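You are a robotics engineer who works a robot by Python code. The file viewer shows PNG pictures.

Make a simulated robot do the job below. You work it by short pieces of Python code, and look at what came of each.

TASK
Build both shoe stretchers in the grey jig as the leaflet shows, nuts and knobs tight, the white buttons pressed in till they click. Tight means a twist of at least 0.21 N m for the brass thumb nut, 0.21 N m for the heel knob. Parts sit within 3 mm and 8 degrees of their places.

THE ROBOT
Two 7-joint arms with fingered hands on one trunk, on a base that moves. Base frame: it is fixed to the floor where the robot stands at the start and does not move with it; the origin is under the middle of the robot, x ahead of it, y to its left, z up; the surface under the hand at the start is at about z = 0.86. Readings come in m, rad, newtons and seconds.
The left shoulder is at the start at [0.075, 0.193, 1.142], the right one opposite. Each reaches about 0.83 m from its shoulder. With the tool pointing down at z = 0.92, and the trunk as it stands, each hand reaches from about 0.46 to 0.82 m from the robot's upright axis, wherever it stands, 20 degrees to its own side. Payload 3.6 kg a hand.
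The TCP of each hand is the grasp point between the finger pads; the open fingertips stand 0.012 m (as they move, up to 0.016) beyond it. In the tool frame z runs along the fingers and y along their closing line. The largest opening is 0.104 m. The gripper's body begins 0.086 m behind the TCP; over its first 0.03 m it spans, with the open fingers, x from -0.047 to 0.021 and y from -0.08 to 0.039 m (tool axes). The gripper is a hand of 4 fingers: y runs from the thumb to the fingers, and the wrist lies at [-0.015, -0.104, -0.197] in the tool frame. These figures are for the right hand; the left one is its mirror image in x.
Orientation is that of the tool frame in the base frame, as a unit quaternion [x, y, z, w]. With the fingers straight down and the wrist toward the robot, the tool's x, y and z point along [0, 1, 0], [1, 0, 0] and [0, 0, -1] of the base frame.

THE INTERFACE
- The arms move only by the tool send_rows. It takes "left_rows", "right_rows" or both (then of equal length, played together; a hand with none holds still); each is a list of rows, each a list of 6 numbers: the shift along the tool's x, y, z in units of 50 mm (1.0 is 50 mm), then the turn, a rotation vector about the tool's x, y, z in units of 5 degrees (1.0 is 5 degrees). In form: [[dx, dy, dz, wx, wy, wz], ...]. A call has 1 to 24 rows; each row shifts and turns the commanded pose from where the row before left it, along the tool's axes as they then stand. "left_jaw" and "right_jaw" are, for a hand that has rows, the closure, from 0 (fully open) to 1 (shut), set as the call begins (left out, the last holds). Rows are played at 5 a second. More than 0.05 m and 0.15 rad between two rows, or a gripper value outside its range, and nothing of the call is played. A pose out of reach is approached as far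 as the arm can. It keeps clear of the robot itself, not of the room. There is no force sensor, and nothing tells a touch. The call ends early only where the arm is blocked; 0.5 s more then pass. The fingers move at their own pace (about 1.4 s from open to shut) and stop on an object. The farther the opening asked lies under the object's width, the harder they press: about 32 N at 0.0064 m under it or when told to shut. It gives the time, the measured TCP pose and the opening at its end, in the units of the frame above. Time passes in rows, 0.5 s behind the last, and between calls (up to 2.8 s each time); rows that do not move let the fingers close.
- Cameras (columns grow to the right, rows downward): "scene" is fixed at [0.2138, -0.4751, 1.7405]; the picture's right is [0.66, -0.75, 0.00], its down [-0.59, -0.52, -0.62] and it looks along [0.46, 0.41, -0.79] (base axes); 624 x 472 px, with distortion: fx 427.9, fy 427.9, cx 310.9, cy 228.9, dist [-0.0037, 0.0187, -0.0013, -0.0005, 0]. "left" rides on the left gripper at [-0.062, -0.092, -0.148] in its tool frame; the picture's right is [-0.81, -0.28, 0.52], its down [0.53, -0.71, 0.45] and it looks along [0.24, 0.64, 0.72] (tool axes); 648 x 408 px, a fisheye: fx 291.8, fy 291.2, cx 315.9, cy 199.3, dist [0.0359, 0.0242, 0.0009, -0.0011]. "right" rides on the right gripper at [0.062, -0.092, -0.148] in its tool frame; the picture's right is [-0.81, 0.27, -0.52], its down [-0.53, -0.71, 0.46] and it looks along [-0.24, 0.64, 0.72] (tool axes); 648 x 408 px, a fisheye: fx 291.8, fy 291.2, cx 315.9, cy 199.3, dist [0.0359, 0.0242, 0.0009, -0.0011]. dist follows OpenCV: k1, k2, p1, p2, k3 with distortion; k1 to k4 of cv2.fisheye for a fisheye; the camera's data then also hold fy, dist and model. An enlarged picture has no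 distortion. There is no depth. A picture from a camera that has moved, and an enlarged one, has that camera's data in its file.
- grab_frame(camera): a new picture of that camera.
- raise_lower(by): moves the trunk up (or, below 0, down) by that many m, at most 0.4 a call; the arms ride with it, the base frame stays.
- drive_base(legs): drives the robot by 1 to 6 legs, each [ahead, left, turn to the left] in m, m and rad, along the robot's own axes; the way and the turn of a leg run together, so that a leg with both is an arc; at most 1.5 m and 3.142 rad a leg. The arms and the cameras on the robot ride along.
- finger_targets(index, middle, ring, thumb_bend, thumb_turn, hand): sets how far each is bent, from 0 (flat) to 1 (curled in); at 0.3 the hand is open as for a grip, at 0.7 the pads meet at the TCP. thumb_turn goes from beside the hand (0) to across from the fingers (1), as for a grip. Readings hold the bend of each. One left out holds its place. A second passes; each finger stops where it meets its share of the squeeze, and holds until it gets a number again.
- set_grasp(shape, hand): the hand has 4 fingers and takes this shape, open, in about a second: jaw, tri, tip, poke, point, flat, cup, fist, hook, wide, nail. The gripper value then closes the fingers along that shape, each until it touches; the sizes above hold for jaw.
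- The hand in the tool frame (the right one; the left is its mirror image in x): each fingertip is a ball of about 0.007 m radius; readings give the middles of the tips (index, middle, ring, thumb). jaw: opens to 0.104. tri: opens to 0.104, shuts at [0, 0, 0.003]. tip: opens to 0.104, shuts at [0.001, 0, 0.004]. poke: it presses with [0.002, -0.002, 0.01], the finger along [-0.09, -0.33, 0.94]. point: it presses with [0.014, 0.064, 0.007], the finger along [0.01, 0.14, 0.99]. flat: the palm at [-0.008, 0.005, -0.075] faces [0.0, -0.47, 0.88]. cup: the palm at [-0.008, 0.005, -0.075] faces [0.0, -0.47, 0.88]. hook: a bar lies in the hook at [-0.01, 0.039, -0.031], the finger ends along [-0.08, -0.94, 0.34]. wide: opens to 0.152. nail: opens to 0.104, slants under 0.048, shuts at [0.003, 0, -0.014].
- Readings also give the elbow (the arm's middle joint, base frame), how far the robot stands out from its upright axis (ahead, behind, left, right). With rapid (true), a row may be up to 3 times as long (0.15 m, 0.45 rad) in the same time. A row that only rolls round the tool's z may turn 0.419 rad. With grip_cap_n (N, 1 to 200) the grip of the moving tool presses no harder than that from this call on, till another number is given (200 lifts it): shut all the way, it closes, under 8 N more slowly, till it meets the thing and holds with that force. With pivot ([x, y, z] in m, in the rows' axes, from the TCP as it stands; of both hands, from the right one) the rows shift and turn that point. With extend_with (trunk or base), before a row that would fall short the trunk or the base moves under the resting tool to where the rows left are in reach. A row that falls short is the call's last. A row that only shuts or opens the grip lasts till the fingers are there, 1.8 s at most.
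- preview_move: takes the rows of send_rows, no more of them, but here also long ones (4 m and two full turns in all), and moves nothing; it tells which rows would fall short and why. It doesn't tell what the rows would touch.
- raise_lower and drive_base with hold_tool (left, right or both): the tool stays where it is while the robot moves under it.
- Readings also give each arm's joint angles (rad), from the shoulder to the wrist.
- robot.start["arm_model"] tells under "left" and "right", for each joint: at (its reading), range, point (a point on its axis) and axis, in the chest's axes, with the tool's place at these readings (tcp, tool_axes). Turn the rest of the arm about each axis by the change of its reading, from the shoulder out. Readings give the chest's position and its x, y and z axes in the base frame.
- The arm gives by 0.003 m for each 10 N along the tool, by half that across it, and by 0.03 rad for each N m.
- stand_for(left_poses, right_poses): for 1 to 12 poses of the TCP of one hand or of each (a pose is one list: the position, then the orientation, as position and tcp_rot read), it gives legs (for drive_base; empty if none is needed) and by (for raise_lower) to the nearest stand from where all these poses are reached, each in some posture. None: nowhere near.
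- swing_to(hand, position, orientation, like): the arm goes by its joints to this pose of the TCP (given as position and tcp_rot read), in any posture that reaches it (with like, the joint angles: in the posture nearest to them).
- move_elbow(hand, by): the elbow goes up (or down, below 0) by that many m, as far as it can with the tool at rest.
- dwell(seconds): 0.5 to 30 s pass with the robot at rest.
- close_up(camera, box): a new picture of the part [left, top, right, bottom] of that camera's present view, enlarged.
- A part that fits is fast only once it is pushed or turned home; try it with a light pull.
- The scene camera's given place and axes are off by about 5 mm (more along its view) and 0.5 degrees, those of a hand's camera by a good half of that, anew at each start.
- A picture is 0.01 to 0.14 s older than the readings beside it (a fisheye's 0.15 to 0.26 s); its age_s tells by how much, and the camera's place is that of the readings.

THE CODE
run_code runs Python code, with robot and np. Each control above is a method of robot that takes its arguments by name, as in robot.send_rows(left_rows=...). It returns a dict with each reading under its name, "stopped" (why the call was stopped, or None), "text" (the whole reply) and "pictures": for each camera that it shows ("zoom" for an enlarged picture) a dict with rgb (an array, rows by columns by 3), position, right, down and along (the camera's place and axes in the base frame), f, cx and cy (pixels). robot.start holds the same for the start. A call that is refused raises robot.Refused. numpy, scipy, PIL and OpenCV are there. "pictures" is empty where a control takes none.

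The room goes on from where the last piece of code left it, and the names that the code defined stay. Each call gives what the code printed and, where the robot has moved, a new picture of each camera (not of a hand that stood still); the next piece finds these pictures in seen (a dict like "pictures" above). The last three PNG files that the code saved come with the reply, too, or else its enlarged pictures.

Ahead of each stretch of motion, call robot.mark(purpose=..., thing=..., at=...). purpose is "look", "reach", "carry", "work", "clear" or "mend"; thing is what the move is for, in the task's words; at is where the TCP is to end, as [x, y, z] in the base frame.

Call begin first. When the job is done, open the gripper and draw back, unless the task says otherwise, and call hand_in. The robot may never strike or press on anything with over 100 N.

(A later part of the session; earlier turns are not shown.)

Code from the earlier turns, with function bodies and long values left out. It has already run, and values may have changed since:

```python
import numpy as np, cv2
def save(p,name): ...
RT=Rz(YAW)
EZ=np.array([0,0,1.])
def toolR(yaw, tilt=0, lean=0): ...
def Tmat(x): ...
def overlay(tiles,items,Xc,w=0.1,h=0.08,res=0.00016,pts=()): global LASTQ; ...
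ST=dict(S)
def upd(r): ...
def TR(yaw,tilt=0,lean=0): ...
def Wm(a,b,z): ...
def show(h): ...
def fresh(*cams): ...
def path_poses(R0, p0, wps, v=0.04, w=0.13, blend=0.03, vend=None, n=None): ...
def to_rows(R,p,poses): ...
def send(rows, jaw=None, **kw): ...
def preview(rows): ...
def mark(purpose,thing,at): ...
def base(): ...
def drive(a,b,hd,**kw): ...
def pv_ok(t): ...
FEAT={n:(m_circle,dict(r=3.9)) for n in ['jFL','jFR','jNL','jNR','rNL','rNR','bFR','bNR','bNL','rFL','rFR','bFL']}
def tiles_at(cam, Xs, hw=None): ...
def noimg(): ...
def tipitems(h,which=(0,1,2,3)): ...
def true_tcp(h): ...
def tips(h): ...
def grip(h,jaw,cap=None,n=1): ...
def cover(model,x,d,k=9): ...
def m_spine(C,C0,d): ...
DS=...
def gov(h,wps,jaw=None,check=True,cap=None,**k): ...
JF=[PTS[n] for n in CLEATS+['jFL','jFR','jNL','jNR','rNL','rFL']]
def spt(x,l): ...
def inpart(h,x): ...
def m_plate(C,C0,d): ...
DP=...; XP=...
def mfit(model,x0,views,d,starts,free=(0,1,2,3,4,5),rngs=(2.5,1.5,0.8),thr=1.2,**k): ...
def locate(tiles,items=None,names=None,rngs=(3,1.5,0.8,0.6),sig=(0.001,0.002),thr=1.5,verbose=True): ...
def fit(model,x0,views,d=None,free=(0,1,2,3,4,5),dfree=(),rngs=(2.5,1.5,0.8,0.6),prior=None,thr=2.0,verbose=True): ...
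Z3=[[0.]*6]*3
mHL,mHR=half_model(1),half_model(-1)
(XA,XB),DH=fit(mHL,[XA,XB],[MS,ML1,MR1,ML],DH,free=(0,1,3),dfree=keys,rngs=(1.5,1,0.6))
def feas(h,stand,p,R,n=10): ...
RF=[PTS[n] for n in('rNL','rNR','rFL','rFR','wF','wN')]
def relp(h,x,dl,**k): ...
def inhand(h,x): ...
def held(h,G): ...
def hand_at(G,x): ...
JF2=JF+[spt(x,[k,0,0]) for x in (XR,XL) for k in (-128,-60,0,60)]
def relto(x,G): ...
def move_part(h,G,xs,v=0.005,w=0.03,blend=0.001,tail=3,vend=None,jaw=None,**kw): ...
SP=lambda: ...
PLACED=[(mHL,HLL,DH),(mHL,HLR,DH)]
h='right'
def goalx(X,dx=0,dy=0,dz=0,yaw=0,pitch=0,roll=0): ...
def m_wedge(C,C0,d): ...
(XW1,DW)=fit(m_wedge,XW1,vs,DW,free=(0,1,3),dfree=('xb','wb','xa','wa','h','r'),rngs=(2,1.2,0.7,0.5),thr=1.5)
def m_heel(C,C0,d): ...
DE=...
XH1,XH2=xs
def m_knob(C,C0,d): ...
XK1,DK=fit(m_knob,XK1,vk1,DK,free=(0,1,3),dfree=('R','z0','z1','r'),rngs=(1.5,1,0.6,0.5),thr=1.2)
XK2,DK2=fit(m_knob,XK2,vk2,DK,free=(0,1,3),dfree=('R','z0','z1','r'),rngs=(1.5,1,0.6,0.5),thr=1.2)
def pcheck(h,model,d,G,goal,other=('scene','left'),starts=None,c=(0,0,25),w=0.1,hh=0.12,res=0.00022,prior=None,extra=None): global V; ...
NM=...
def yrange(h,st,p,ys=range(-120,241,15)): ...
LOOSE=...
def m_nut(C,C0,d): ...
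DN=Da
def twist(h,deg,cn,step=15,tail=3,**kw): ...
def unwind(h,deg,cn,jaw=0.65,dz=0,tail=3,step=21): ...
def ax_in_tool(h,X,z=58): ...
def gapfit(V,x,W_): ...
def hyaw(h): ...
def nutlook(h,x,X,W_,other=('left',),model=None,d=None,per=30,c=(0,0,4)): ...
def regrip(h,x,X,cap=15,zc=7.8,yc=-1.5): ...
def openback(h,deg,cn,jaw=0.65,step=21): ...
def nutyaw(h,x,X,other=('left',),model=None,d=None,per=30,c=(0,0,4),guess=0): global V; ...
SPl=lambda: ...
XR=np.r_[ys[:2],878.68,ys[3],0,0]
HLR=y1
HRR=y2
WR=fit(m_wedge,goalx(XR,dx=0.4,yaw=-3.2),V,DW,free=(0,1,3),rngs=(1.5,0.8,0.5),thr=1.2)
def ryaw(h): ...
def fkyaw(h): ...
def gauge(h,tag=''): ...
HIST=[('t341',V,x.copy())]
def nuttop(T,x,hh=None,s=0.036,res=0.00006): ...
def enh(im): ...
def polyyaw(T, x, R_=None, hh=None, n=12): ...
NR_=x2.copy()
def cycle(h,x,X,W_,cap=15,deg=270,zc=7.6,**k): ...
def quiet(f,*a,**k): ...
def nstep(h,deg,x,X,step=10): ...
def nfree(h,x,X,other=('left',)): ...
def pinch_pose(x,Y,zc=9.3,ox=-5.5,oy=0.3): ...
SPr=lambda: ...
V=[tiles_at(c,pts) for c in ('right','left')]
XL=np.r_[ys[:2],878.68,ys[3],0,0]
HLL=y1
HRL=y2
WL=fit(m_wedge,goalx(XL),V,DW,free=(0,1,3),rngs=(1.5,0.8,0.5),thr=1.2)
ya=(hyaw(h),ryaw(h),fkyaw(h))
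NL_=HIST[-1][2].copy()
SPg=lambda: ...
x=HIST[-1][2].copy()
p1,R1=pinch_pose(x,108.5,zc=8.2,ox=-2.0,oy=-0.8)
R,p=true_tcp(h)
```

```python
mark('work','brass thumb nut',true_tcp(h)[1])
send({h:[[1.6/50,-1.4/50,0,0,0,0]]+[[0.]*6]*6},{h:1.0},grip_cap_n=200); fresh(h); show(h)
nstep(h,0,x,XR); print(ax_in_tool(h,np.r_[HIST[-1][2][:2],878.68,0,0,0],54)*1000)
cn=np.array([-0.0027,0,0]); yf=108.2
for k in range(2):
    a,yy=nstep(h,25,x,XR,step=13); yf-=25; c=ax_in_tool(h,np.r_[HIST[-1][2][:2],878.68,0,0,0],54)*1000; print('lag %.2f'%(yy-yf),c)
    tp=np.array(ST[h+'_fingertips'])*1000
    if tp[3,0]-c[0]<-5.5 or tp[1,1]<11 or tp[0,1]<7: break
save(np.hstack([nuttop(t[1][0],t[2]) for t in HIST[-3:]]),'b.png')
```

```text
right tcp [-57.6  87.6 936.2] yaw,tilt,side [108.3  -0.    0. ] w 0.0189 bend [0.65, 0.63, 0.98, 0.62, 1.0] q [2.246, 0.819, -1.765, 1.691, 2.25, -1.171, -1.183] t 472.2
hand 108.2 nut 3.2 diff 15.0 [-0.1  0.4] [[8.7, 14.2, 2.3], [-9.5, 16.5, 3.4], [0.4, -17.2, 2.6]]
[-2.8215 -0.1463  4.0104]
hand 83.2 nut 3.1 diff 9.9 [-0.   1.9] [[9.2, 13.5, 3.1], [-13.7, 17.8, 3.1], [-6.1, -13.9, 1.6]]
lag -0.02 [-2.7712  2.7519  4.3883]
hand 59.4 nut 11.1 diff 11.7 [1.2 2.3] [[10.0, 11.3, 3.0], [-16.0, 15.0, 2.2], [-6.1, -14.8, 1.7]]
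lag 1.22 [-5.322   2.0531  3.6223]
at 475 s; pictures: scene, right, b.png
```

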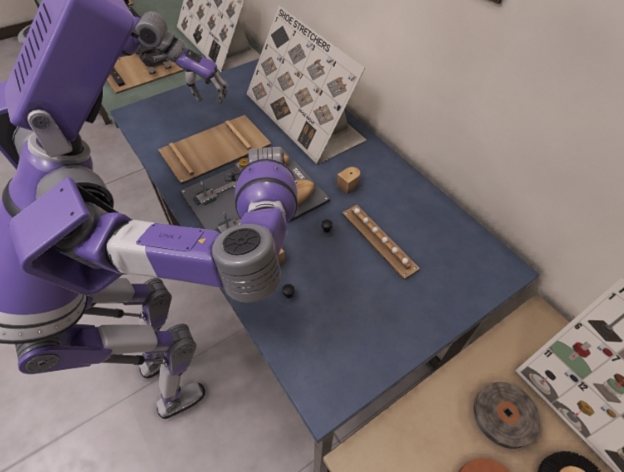

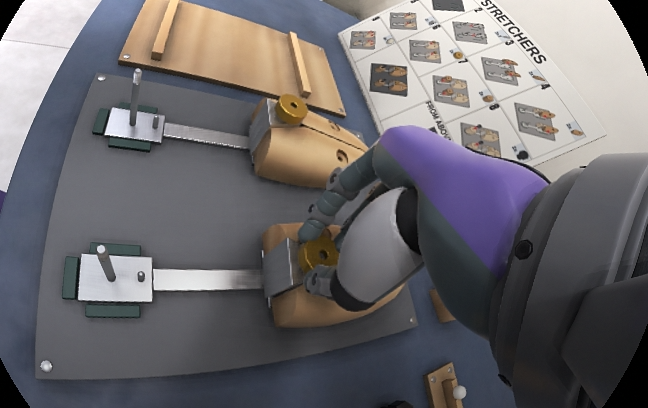

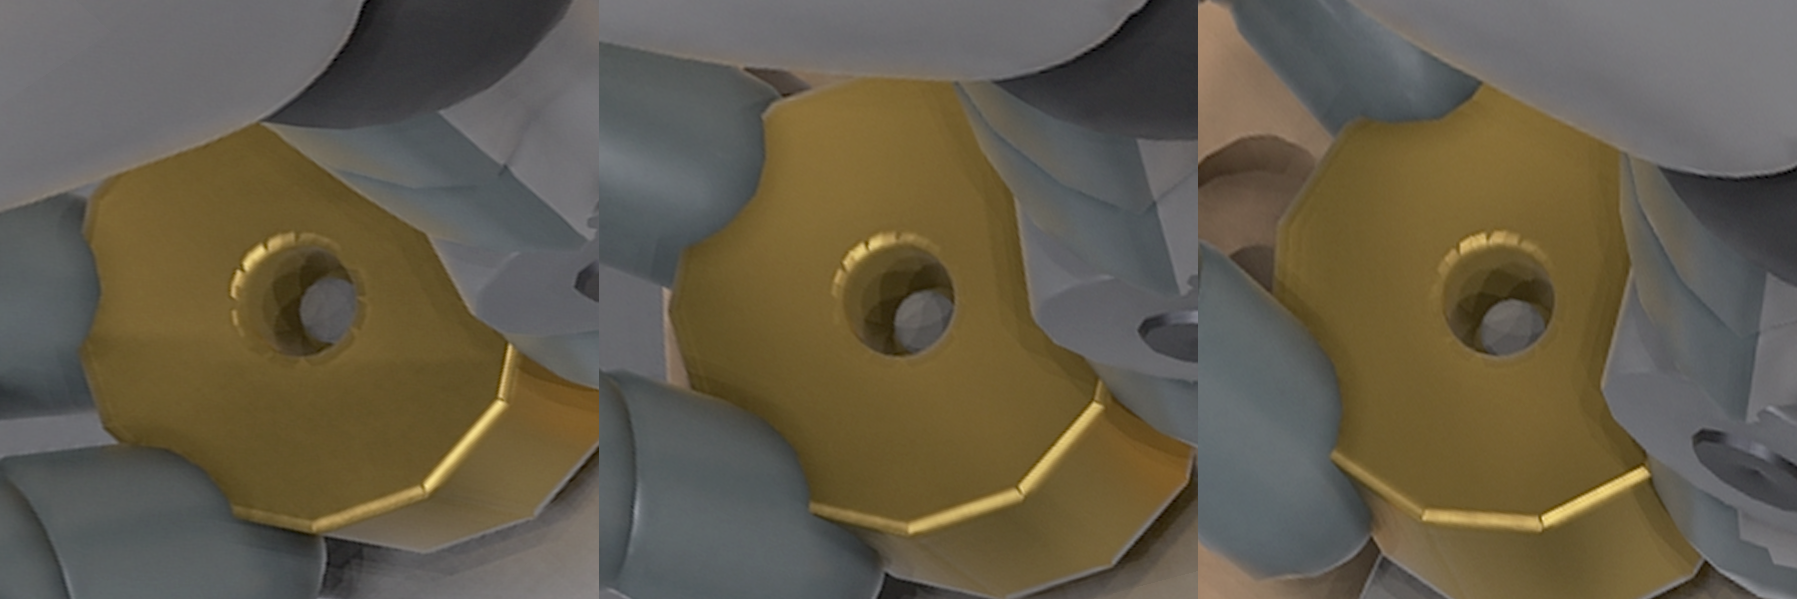

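```python
ya=(hyaw(h),ryaw(h),fkyaw(h))
grip(h,0.55,n=2); nstep(h,0,x,XR); print('lag',np.round(np.array(ya)-[hyaw(h),ryaw(h),fkyaw(h)],2))
NR_[:]=HIST[-1][2]; NR_[3]=polyyaw(HIST[-1][1][0],NR_)[0]
def epick(x,yaw,xc=12,zc=38,up=0):
    Rx,px=Tmat(x); R=Rx@toolR(yaw); return spt(x,[xc,0,zc+up])-R@np.array([0,0,0.0036]),R
HG=lambda X,dz=0: goalx(X,dx=DS['sx'],dz=dz)
for st in [tuple(base()),(-600,160,0),(-660,150,0),(-660,200,0),(-620,100,0)]:
    f=lambda q: None if q is None else (q[3],q[5],q[6])
    print(np.round(st),'pickN',f(feas(h,st,*epick(XH1,90),n=4)),'pickF',f(feas(h,st,*epick(XH2,90),n=4)),f(feas(h,st,*epick(XH2,-90),n=4)),'\n   place+90',[f(feas(h,st,*epick(HG(X,z),90),n=4)) for X in (XR,XL) for z in (0,62)],'\n   place-90',[f(feas(h,st,*epick(HG(X,z),-90),n=4)) for X in (XR,XL) for z in (0,62)],'\n   knob',[yrange(h,st,spt(HG(X),[0,0,75])) for X in (XR,XL)])
noimg()
```

```text
right tcp [-58.3  92.5 938. ] yaw,tilt,side [58.71  0.3  -0.12] w 0.047 bend [0.52, 0.52, 0.95, 0.52, 1.0] q [2.45, 0.965, -2.012, 2.079, 1.641, -0.698, 0.051] t 476.4
[[0.0083, 0.0295, 0.0039], [-0.0093, 0.0309, 0.0034], [-0.0254, -0.0074, -0.0559], [0.0003, -0.0321, 0.003]]
hand 58.8 nut 12.1 diff 13.3 [1.2 2. ] [[8.3, 29.5, 3.9], [-9.3, 30.9, 3.4], [0.3, -32.1, 3.0]]
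lag [0.67 0.66 0.57]
[-531.  202.   -0.] pickN (np.float64(1.95), np.float64(-1.12), np.float64(-1.24)) pickF None None 
   place+90 [(np.float64(2.29), np.float64(-0.8), np.float64(-0.6)), (np.float64(2.29), np.float64(-0.93), np.float64(-0.58)), (np.float64(2.22), np.float64(-0.62), np.float64(-0.08)), (np.float64(2.21), np.float64(-0.72), np.float64(-0.14))] 
   place-90 [None, None, (np.float64(1.81), np.float64(1.95), np.float64(0.24)), None] 
   knob [None, None]
[-600  160    0] pickN (np.float64(1.73), np.float64(-1.08), np.float64(-1.23)) pickF None None 
   place+90 [(np.float64(2.02), np.float64(-0.79), np.float64(-0.65)), (np.float64(2.02), np.float64(-0.91), np.float64(-0.62)), (np.float64(1.89), np.float64(-0.68), np.float64(-0.3)), (np.float64(1.89), np.float64(-0.78), np.float64(-0.32))] 
   place-90 [(np.float64(1.86), np.float64(-1.36), np.float64(2.94)), (np.float64(1.85), np.float64(-1.62), np.float64(2.94)), (np.float64(1.42), np.float64(-1.58), np.float64(2.94)), (np.float64(1.42), np.float64(-1.76), np.float64(2.94))] 
   knob [[20, 250], [-90, 250]]
[-660  150    0] pickN (np.float64(1.45), np.float64(-1.15), np.float64(-1.31)) pickF None None 
   place+90 [(np.float64(1.76), np.float64(-0.86), np.float64(-0.8)), (np.float64(1.75), np.float64(-0.97), np.float64(-0.76)), (np.float64(1.61), np.float64(-0.78), np.float64(-0.54)), (np.float64(1.61), np.float64(-0.88), np.float64(-0.52))] 
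   place-90 [(np.float64(1.59), np.float64(-1.95), np.float64(2.92)), (np.float64(1.58), np.float64(-1.95), np.float64(2.86)), (np.float64(1.1), np.float64(-1.95), np.float64(2.84)), (np.float64(1.09), np.float64(-1.95), np.float64(2.78))] 
   knob [[-115, 230], [-100, 205]]
[-660  200    0] pickN (np.float64(1.37), np.float64(-1.23), np.float64(-1.43)) pickF None None 
   place+90 [(np.float64(1.76), np.float64(-0.93), np.float64(-0.92)), (np.float64(1.75), np.float64(-1.04), np.float64(-0.86)), (np.float64(1.69), np.float64(-0.8), np.float64(-0.63)), (np.float64(1.68), np.float64(-0.9), np.float64(-0.6))] 
   place-90 [(np.float64(1.7), np.float64(-1.95), np.float64(2.88)), (np.float64(1.7), np.float64(-1.95), np.float64(2.83)), (np.float64(1.32), np.float64(-1.95), np.float64(2.9)), (np.float64(1.31), np.float64(-1.95), np.float64(2.84))] 
   knob [[-115, 230], [-115, 230]]
[-620  100    0] pickN (np.float64(1.7), np.float64(-1.0), np.float64(-1.11)) pickF None None 
   place+90 [(np.float64(1.91), np.float64(-0.75), np.float64(-0.55)), (np.float64(1.9), np.float64(-0.86), np.float64(-0.53)), (np.float64(1.69), np.float64(-0.71), np.float64(-0.3)), (np.float64(1.69), np.float64(-0.81), np.float64(-0.31))] 
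   place-90 [(np.float64(1.61), np.float64(-1.54), np.float64(2.94)), (np.float64(1.61), np.float64(-1.76), np.float64(2.94)), None, None] 
   knob [[-110, 245], [-75, 200]]
at 476 s; pictures: scene, right, z.png
```

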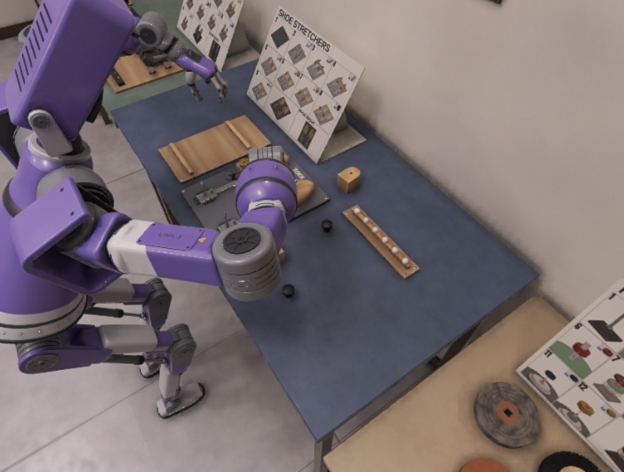

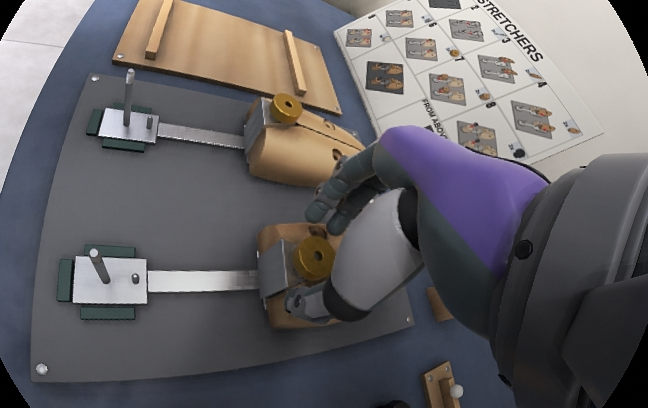

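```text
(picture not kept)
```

```python
pg,Rg=epick(XH2,180,xc=3.2,zc=39); ph,_=epick(XH2,180,xc=3.2,zc=39,up=26)
R,p=true_tcp(h)
wp=[(p+EZ*0.03,None),(ph+EZ*0.02+RT@np.array([-0.03,0.003,0]),TR(12)),(ph,Rg)]
rows=to_rows(R,p,path_poses(R,p,wp,v=0.035,w=0.13,blend=0.02,vend=0.008))+Z3
t=preview({h:rows+[[0,0,0.55,0,0,0]]}); print(len(rows),t); assert pv_ok(t)
mark('reach','heel block',pg)
send({h:rows},{h:0.31},grip_cap_n=15); fresh(h,'scene','left'); show(h)
T=tiles_at(h,list(cover(m_heel,XH2,DE,4))+RF+JF+list(tips(h)))
locate(T,[(m_plate,XP,DP),(m_heel,XH2,DE)],NM(),rngs=(4,2.5,1.5,0.8,0.6)); print(inpart(h,XH2))
save(overlay(T,[(m_heel,XH2,DE)]+tipitems(h,(0,1,3)),spt(XH2,[0,0,45]),0.13,0.12,0.0002),'a.png')
```

```text
14 every row is in reach
right fingertips at the last pose, as now bent (base frame): [[0.952, 0.003, 0.898], [0.95, -0.015, 0.898], [0.911, -0.026, 0.958], [0.889, 0.002, 0.899]]
right tcp [175.4  44.  928.8] yaw,tilt,side [ 6.53 -0.29 -0.51] w 0.0724 bend [0.42, 0.43, 0.95, 0.42, 0.99] q [2.33, 0.49, -2.051, 1.196, 1.477, -0.78, 0.719] t 479.3
locate r157 [ 0.3 -1.7  1.2  3.3 -1.6  0.4] 227/251 in true tcp [176.6  44.9 929.5]
[[-39.3  -8.2  63.3]
 [-39.    9.6  63.6]
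 [ 11.3  25.6 123.8]
 [ 47.6   0.6  65. ]]
at 479 s; pictures: scene, right, a.png
```

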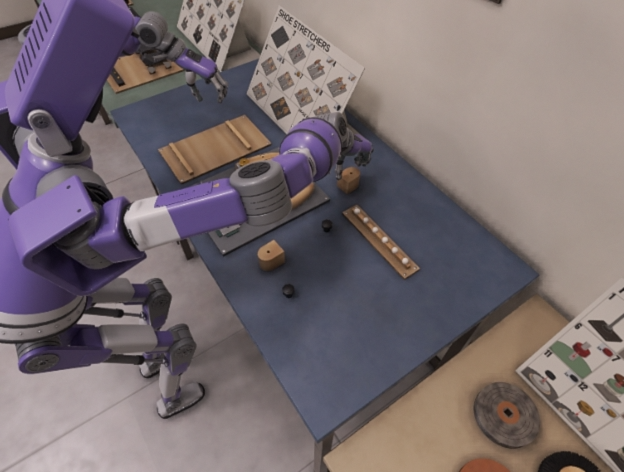

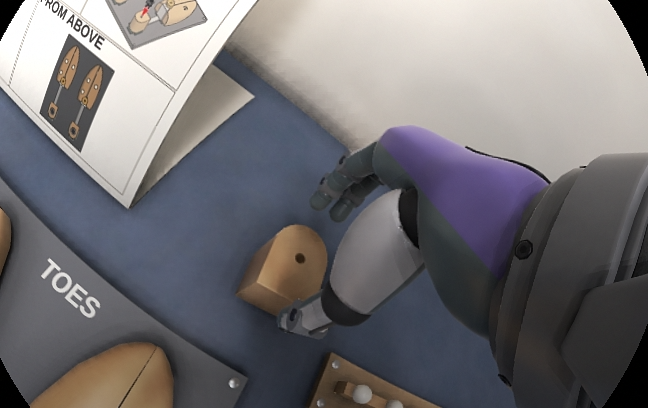

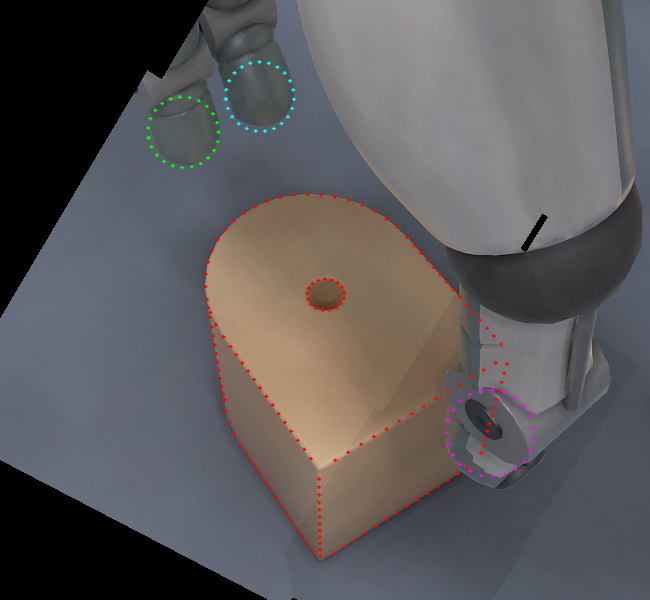

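```python
relp(h,XH2,[-1.0,-0.6,-25.7],v=0.010,hold=1)
grip(h,1.0,cap=15,n=3)
T=tiles_at(h,list(cover(m_heel,XH2,DE,4))+RF+JF+list(tips(h))); FEAT.pop('heelF',None)
locate(T,[(m_plate,XP,DP)],NM(),rngs=(4,2.5,1.5,0.8,0.6))
x=mfit(m_heel,XH2,[T],DE,[np.r_[dx,0,0,0,0,0] for dx in (-6,-3,0,3,6)],free=(0,1,3),rngs=(3,2,1.2,0.7)); print(relto(x,XH2),inpart(h,x))
save(overlay(T,[(m_heel,x,DE)]+tipitems(h,(0,1,3)),spt(x,[0,0,35]),0.13,0.12,0.0002),'a.png')
```

```text
right tcp [176.9  44.2 902.2] yaw,tilt,side [ 6.53 -0.29 -0.51] w 0.0724 bend [0.42, 0.43, 0.95, 0.42, 0.99] q [2.278, 0.48, -2.054, 1.176, 1.44, -0.744, 0.74] t 480.6
right tcp [177.   44.2 902.6] yaw,tilt,side [ 6.53 -0.13 -0.5 ] w 0.0489 bend [0.51, 0.51, 0.99, 0.51, 1.0] q [2.279, 0.48, -2.054, 1.176, 1.438, -0.744, 0.74] t 482.3
[[0.0084, 0.0322, 0.0045], [-0.0087, 0.0305, 0.0041], [-0.025, -0.0072, -0.0613], [-0.0001, -0.0338, 0.0033]]
locate r159 [-0.  -1.4  1.3  2.4 -0.7 -0.9] 76/80 in true tcp [177.9  45.4 903.9]
fit [[179.76, 46.13, 861.8, 186.28, 0.0, 0.0]] {} ['110/154 in, med 0.08']
[ 0.65 -0.27  0.   -0.61  0.    0.  ] [[-30.2  -8.1  37.5]
 [-28.7   9.   38. ]
 [  8.9  25.  103.6]
 [ 35.7   0.8  38.8]]
at 482 s; pictures: scene, right, a.png
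```

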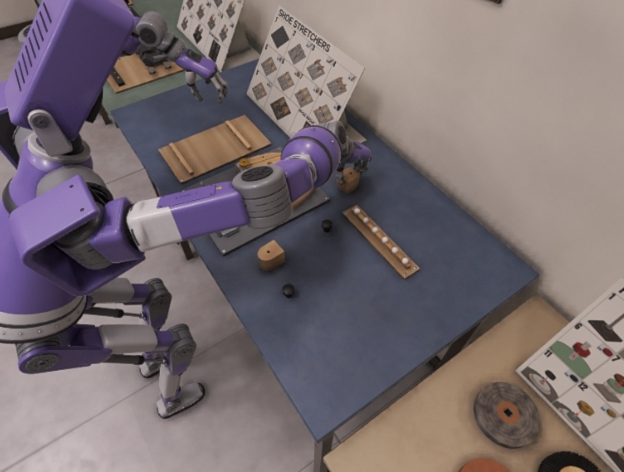

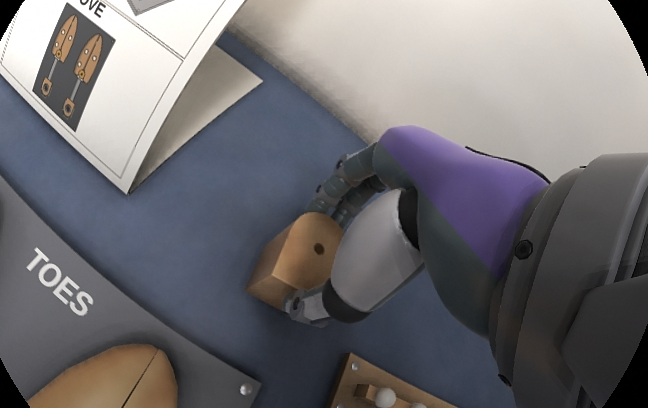

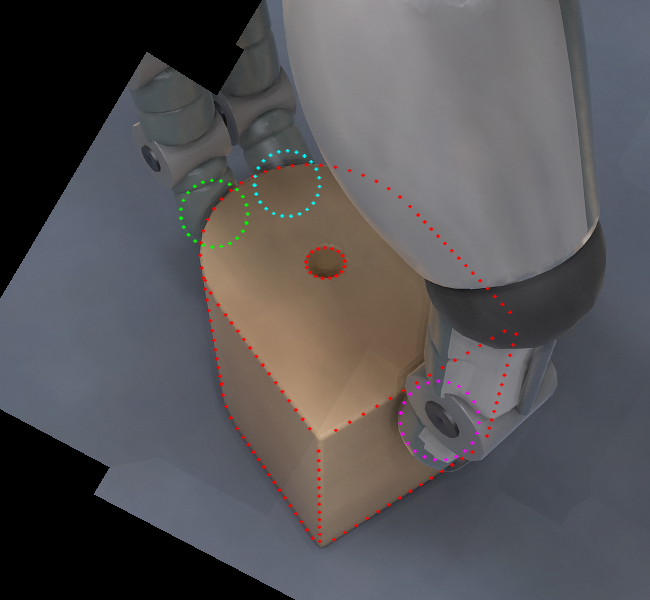

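```python
G=inhand(h,x); R,p=true_tcp(h)
st=np.array([-660,200,0.]); off=RT@np.r_[base()[:2]-st[:2],0]/1000
p3,R3=hand_at(G,HG(XL,80))
wp=[(p+EZ*0.05+RT@np.array([-0.008,0,0]),None),(Wm(90,80,995),TR(70)),(p3+off,R3)]
rows=to_rows(R,p,path_poses(R,p,wp,v=0.035,w=0.14,blend=0.03))
t=preview({h:rows}); print(len(rows),t); assert pv_ok(t)
mark('carry','heel block',hand_at(G,HG(XL))[0])
send({h:rows}); drive(*st); fresh(h,'left','scene'); show(h); show('left')
x=pcheck(h,m_heel,DE,G,HG(XL),c=(0,0,0),other=('left','scene'),w=0.11,hh=0.14,res=0.00025,prior=[3,3,3,3,2,2],starts=[np.r_[0,0,dz,dy,0,0] for dz in (0,-1.5) for dy in (0,-3,3)])
VV=V[:2]
for X in (XL,XR): print(relto(fit(m_spine,X,VV,DS,free=(0,1,3),rngs=(2.5,1.2,0.8,0.5),thr=1.5),X))
```

```text
25 every row is in reach
right fingertips at the last pose, as now bent (base frame): [[0.71, 0.229, 0.997], [0.716, 0.246, 0.997], [0.756, 0.252, 1.062], [0.777, 0.222, 0.998]]
base [-660.1  195.3    0.1] chest [0.2024, 0.3394, 1.1464]
right tcp [-186.8  224.9 1002.6] yaw,tilt,side [-178.84   -0.02   -0.57] w 0.0486 bend [0.51, 0.52, 1.0, 0.51, 1.0] q [2.224, 0.028, -1.569, 0.958, 2.229, -1.998, -2.079] t 490.0
left tcp [-168.1  451.4  999. ] yaw,tilt,side [-39.93   5.22   0.13] w 0.0456 bend [0.52, 0.53, 0.95, 0.53, 1.0] q [2.138, 1.368, -1.45, 2.007, 1.688, -0.974, -0.07] t 490.0
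locate r160 [-3.1  1.4 -0.8 -1.5  3.  -0.5] 334/545 in true tcp [-185.   222.6  999.3]
locate l114 [ 0.1  1.6  1.6 -1.4  2.6  0.1] 814/1307 in true tcp [-167.2  452.6  998.1]
fit [[-185.43, 221.7, 958.17, 0.59, -0.22, -0.36]] {} ['101/154 in, med 0.12', '71/138 in, med 0.24', '11/138 in, med 0.55']
rel [-1.75 -0.66 79.49  0.38 -0.22 -0.36] in-hand change [ 1.5  -0.53  0.92 -0.01 -0.26 -0.6 ] [[0.0088, 0.0308, 0.0041], [-0.0087, 0.0305, 0.0041], [-0.0253, -0.0056, -0.0649], [0.0, -0.0346, 0.0027]]
fit [[-55.44, 223.05, 878.68, 0.26, 0.0, 0.0]] {} ['78/315 in, med 0.11', '120/327 in, med 0.21']
[0.01 0.21 0.   0.05 0.   0.  ]
fit [[-55.18, 88.19, 878.68, -0.84, 0.0, 0.0]] {} ['81/315 in, med 0.21', '58/327 in, med 0.33']
[ 0.99 -0.87  0.   -0.77  0.    0.  ]
at 490 s; pictures: scene, right, left, a.png
```

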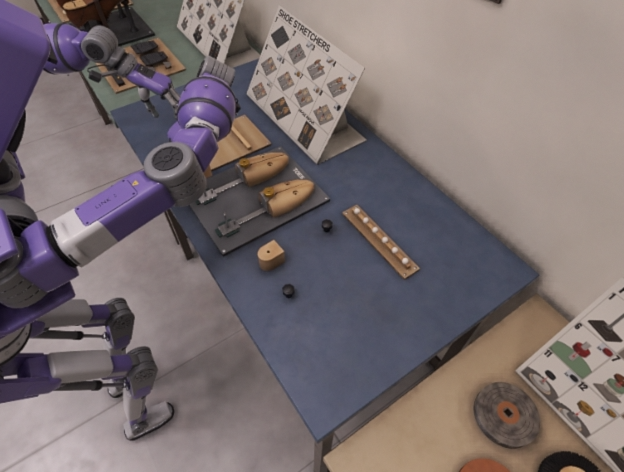

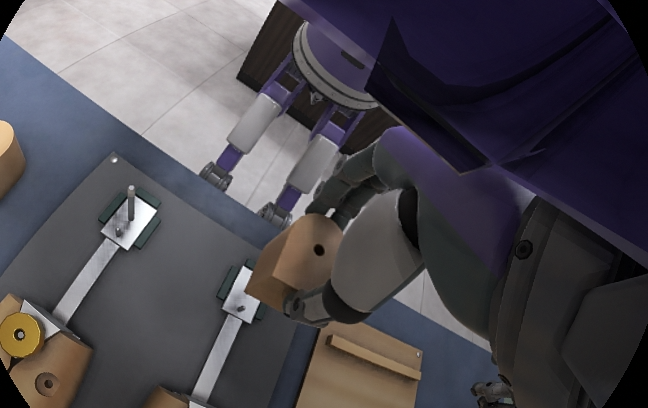

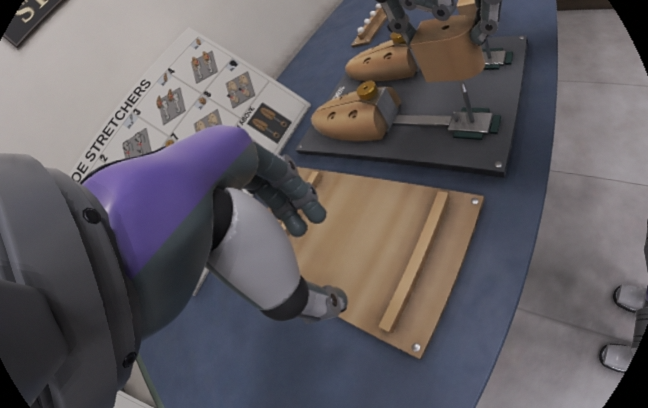

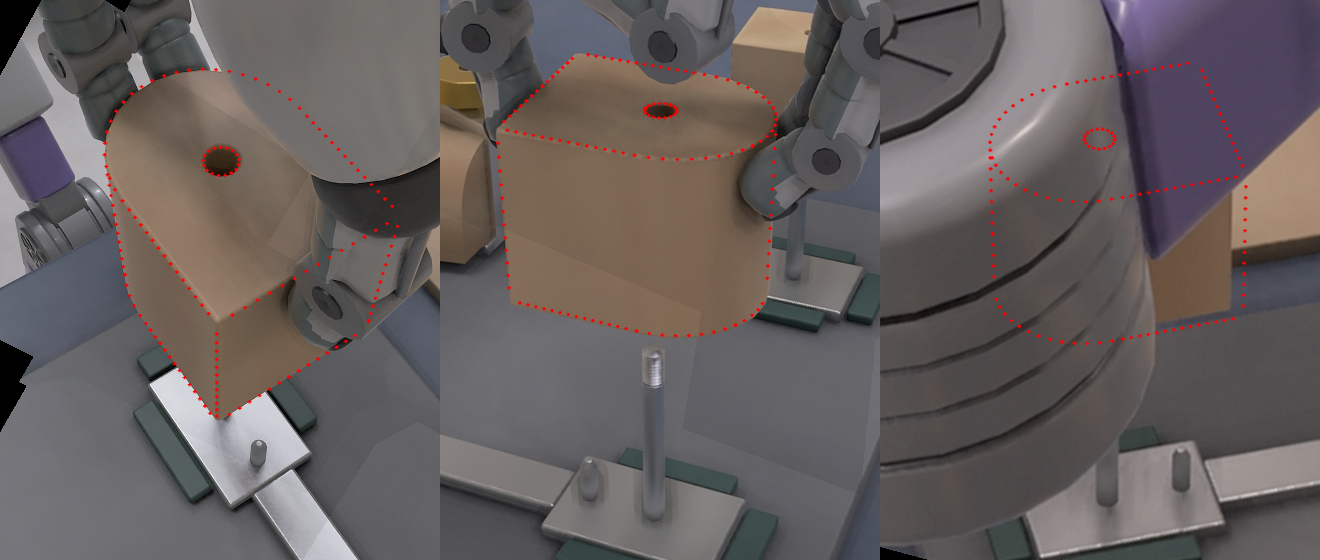

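```python
G=inhand(h,x)
move_part(h,G,[HG(XL,64.5)],v=0.007)
fresh('right','left','scene')
pts=JF2+[spt(X,[a,b,z]) for X in (XL,XR) for a in (-140,-100,-10,30,80,130) for b in (-30,30) for z in (10,50)]
V=[tiles_at(c,pts) for c in ('right','left','scene')]
for T in V[:2]: locate(T,SPl(),[n for n in FEAT if n[0] in 'jr'],rngs=(4,2.5,1.5,0.8,0.6))
st=[np.r_[dx,dy,0,0,0,0] for dy in (0,1,2) for dx in (0,1)]
ys=mfit(m_spine,XR,V,DS,st); print(relto(ys,XR))
y1=mfit(mHL,HLR,V,DH,st); print(relto(y1,XR)); y2=mfit(mHR,HRR,V,DH,st); print(relto(y2,XR))
yn=mfit(m_nut,NR_,V,DN,[np.zeros(6)],free=(0,1,2,3)); print(relto(yn,XR))
save(np.vstack([overlay(v,[(m_spine,ys,DS),(mHL,y1,DH),(mHR,y2,DH),(m_nut,yn,DN)],spt(XR,[-10,0,20]),0.32,0.14,0.00025) for v in V]),'b.png')
```

```text
right tcp [-185.3  223.5  987.1] yaw,tilt,side [-179.41    0.42   -0.77] w 0.0486 bend [0.51, 0.52, 1.0, 0.51, 1.0] q [2.229, 0.03, -1.646, 0.958, 2.271, -1.95, -2.112] t 491.5
locate r161 [ 1.4 -1.3 -0.1  0.9 -2.5 -2.7] 375/553 in true tcp [-186.4  224.3  986.6]
locate l115 [ 1.8  1.7 -0.6 -0.7 -0.9  0.9] 706/1045 in true tcp [-169.2  452.7  998.6]
fit [[-55.13, 89.61, 880.22, -0.46, -0.67, 0.46]] {} ['117/315 in, med 0.15', '46/327 in, med 0.51', '91/327 in, med 0.45']
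[ 1.04  0.55  1.54 -0.4  -0.67  0.46]
fit [[-55.51, 91.36, 878.63, -0.24, -0.01, 0.06]] {} ['64/150 in, med 0.09', '153/178 in, med 0.07', '98/178 in, med 0.09']
[ 0.67  2.3  -0.05 -0.17 -0.01  0.06]
fit [[-55.0, 90.57, 878.85, 0.61, 0.11, 0.28]] {} ['26/154 in, med 0.18', '81/158 in, med 0.12', '159/176 in, med 0.07']
[1.18 1.52 0.17 0.67 0.11 0.28]
fit [[-55.08, 91.14, 925.15, 12.25, 0.0, 0.0]] {} ['56/88 in, med 0.15', '31/83 in, med 0.23', '58/83 in, med 0.15']
[ 1.09  2.09 46.47 12.32  0.    0.  ]
at 492 s; pictures: scene, right, b.png
```

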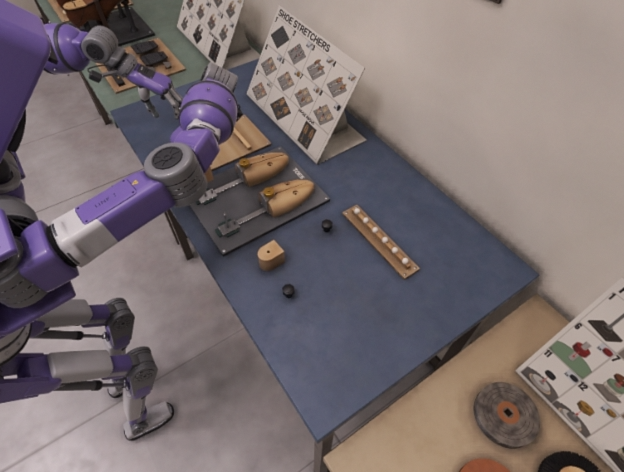

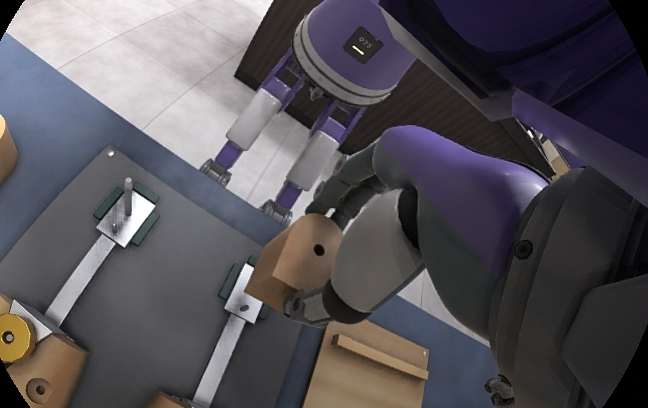

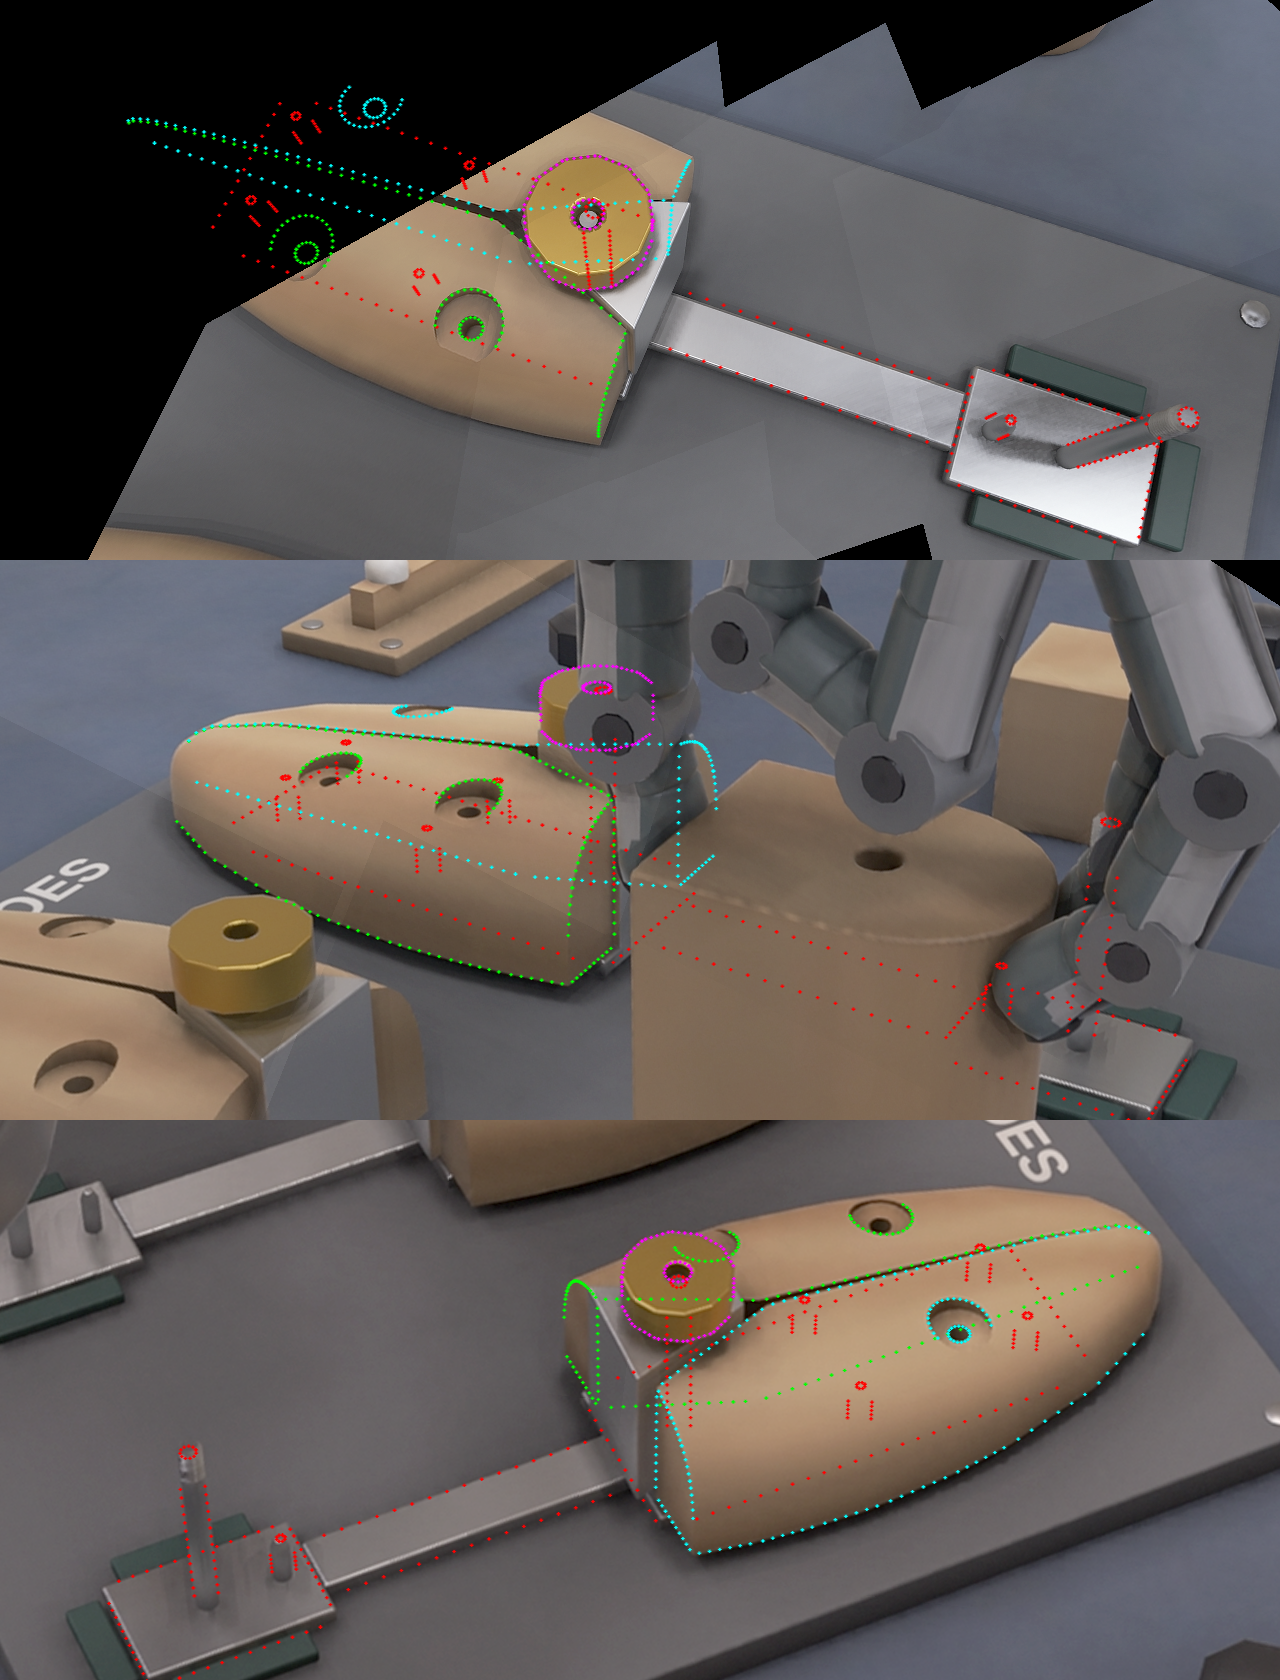

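```python
import inspect
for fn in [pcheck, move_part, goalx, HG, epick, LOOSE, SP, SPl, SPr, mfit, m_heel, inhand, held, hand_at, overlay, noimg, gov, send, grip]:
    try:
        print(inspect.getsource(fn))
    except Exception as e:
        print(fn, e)
print('XL',XL,'XR',XR); print('ys',ys,'y1',y1,'y2',y2,'yn',yn)
print('HLR',HLR,'HRR',HRR,'WR',WR,'NR_',NR_,'NL_',NL_)
print(type(PLACED), len(PLACED))
noimg()
```

```text
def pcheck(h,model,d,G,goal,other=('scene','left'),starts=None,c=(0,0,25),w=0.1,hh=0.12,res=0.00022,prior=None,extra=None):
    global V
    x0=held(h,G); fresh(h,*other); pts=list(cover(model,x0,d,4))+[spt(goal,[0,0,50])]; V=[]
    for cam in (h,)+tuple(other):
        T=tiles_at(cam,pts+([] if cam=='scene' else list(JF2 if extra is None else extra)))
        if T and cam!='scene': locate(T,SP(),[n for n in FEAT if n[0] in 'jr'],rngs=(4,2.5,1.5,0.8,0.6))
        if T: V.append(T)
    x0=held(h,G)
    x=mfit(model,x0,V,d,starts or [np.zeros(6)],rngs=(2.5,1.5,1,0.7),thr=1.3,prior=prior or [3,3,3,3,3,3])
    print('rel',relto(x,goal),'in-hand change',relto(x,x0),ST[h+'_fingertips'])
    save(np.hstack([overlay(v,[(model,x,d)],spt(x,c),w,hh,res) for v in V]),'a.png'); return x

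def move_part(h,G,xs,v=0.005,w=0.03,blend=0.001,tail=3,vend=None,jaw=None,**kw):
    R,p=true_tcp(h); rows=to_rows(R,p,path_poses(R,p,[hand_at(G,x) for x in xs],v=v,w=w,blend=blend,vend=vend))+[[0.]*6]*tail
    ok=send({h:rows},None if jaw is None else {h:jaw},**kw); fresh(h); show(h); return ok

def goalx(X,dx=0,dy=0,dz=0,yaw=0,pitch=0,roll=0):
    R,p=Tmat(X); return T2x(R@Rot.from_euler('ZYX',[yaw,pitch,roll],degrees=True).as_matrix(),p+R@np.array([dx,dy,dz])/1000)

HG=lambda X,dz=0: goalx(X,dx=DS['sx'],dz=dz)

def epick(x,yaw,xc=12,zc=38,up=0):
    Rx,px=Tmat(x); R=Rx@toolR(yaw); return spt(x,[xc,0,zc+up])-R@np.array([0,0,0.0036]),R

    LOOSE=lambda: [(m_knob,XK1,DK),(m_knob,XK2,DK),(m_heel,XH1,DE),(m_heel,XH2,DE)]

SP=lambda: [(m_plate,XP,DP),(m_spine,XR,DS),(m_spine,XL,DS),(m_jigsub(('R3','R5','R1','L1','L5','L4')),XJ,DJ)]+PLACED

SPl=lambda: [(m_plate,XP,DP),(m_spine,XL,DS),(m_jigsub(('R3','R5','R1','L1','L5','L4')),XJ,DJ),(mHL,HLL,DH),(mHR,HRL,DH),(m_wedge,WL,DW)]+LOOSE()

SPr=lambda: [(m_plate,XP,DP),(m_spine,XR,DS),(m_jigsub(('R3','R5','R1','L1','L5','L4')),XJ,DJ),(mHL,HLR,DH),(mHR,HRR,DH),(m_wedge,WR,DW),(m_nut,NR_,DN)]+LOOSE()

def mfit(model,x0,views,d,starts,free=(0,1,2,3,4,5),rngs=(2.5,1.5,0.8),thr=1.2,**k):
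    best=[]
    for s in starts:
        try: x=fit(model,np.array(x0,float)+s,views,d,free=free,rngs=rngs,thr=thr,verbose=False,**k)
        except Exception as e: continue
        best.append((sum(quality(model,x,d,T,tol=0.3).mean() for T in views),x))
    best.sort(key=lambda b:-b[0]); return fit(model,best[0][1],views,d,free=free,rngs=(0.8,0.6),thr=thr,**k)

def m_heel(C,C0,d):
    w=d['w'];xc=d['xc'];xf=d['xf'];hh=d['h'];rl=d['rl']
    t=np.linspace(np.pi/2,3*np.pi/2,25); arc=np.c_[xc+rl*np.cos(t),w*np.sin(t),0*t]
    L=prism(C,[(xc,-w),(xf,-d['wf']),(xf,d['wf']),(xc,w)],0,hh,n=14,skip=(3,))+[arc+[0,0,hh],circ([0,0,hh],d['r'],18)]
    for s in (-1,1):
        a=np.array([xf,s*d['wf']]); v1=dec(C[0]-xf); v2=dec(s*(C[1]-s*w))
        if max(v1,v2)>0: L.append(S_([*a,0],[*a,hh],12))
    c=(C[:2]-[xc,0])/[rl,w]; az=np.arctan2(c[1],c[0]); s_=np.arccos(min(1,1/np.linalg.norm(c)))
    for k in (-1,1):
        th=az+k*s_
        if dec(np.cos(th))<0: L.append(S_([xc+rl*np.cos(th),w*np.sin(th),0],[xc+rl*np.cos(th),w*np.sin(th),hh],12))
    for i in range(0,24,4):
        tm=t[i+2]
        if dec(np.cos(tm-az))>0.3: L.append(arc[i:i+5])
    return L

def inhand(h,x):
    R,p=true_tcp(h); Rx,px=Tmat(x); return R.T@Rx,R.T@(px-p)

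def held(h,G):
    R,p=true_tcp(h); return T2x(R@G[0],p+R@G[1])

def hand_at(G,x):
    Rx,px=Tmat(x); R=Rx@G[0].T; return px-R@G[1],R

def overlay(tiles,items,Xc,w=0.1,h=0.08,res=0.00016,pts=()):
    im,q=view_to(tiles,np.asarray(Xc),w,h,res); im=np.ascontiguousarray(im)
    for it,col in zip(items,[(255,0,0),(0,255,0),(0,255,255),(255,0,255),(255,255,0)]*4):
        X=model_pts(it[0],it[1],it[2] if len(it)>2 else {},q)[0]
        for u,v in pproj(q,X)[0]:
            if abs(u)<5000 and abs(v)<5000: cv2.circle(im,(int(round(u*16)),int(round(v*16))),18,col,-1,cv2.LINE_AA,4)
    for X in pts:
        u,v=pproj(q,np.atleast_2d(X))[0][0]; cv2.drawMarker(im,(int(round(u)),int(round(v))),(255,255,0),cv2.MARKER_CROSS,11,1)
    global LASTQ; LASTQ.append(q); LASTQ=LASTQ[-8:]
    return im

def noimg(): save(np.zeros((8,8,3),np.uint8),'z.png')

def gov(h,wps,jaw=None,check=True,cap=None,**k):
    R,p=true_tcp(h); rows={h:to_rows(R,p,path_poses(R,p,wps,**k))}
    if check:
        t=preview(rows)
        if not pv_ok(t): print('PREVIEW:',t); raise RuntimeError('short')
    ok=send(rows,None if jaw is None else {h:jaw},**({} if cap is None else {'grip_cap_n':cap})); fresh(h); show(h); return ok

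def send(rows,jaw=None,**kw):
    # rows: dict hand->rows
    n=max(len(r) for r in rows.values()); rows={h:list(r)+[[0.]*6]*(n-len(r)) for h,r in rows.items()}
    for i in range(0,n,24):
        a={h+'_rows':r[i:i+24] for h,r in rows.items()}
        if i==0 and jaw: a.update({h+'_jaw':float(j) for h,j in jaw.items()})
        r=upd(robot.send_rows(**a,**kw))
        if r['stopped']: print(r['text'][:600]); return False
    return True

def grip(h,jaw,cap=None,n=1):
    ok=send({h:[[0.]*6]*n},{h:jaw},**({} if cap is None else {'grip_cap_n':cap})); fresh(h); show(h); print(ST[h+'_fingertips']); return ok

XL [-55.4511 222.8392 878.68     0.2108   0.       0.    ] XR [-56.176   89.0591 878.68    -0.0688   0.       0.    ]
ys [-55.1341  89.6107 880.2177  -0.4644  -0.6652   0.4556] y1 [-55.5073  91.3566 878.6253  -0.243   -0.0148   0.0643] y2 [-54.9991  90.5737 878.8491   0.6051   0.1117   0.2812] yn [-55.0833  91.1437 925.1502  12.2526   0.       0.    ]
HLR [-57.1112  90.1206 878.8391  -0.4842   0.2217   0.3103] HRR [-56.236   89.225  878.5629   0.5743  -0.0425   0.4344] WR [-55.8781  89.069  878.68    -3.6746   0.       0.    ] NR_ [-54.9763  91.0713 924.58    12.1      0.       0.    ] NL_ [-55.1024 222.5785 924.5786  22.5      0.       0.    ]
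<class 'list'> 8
at 492 s; pictures: z.png
```

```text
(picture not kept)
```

```python
print([(p[0].__name__, np.round(p[1],1)) for p in PLACED])
XR=np.array([-55.1,90.9,878.68,0.1,0,0]); HLR=np.array(y1); HRR=np.array(y2); NR_=np.array([-55.08,91.14,924.6,12.25,0,0]); WR=WR+np.array([0.8,1.9,0,0,0,0])
PLACED=[(mHL,HLL,DH),(mHR,HRL,DH),(mHL,HLR,DH),(mHR,HRR,DH),(m_wedge,WL,DW),(m_wedge,WR,DW),(m_nut,NL_,DN),(m_nut,NR_,DN)]
LOOSE=lambda: [(m_knob,XK1,DK),(m_knob,XK2,DK),(m_heel,XH1,DE)]
print(list(FEAT.keys()))
h='right'
x=pcheck(h,m_heel,DE,G,HG(XL),c=(0,0,10),other=('left','scene'),w=0.12,hh=0.14)
print(x, HG(XL))
```

```text
[('m', array([-55.3, 223.8, 878.9,  -0.1,   0.2,   0.1])), ('m', array([-55.7, 223.9, 878.7,  -0.2,   0.1,   0.2])), ('m', array([-57.1,  90.1, 878.8,  -0.5,   0.2,   0.3])), ('m', array([-56.2,  89.2, 878.6,   0.6,  -0. ,   0.4])), ('m_wedge', array([-55.2, 223.4, 878.7,   0.3,   0. ,   0. ])), ('m_wedge', array([-55.9,  89.1, 878.7,  -3.7,   0. ,   0. ])), ('m_nut', array([-55. ,  91.1, 924.6,  12.1,   0. ,   0. ])), ('m_nut', array([-55.1, 222.6, 924.6,  22.5,   0. ,   0. ]))]
['jFL', 'jFR', 'jNL', 'jNR', 'rNL', 'rNR', 'bFR', 'bNR', 'bNL', 'rFL', 'rFR', 'bFL', 'heelN', 'cR0', 'cR1', 'cR2', 'cR3', 'cR4', 'cR5', 'cL0', 'cL1', 'cL2', 'cL3', 'cL4', 'cL5']
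locate r161 [ 0.9 -0.7  0.   2.4 -1.5 -1.4] 342/510 in true tcp [-186.1  224.3  986.1]
locate l115 [ 1.7  1.8 -0.5 -0.4 -0.3  0.5] 901/1381 in true tcp [-169.1  452.7  998.5]
fit [[-187.22, 223.51, 944.17, 0.54, 0.26, -0.44]] {} ['104/154 in, med 0.08', '99/138 in, med 0.13', '33/138 in, med 0.20']
rel [-3.54  1.16 65.49  0.33  0.26 -0.44] in-hand change [-0.37  0.07 -0.77  0.27  0.04 -0.12] [[0.0088, 0.0308, 0.0041], [-0.0087, 0.0305, 0.0041], [-0.0253, -0.0056, -0.0649], [0.0, -0.0346, 0.0027]]
[-187.2214  223.512   944.1704    0.5388    0.2594   -0.4419] [-183.6798  222.3674  878.68      0.2108    0.        0.    ]
at 492 s; pictures: a.png
```

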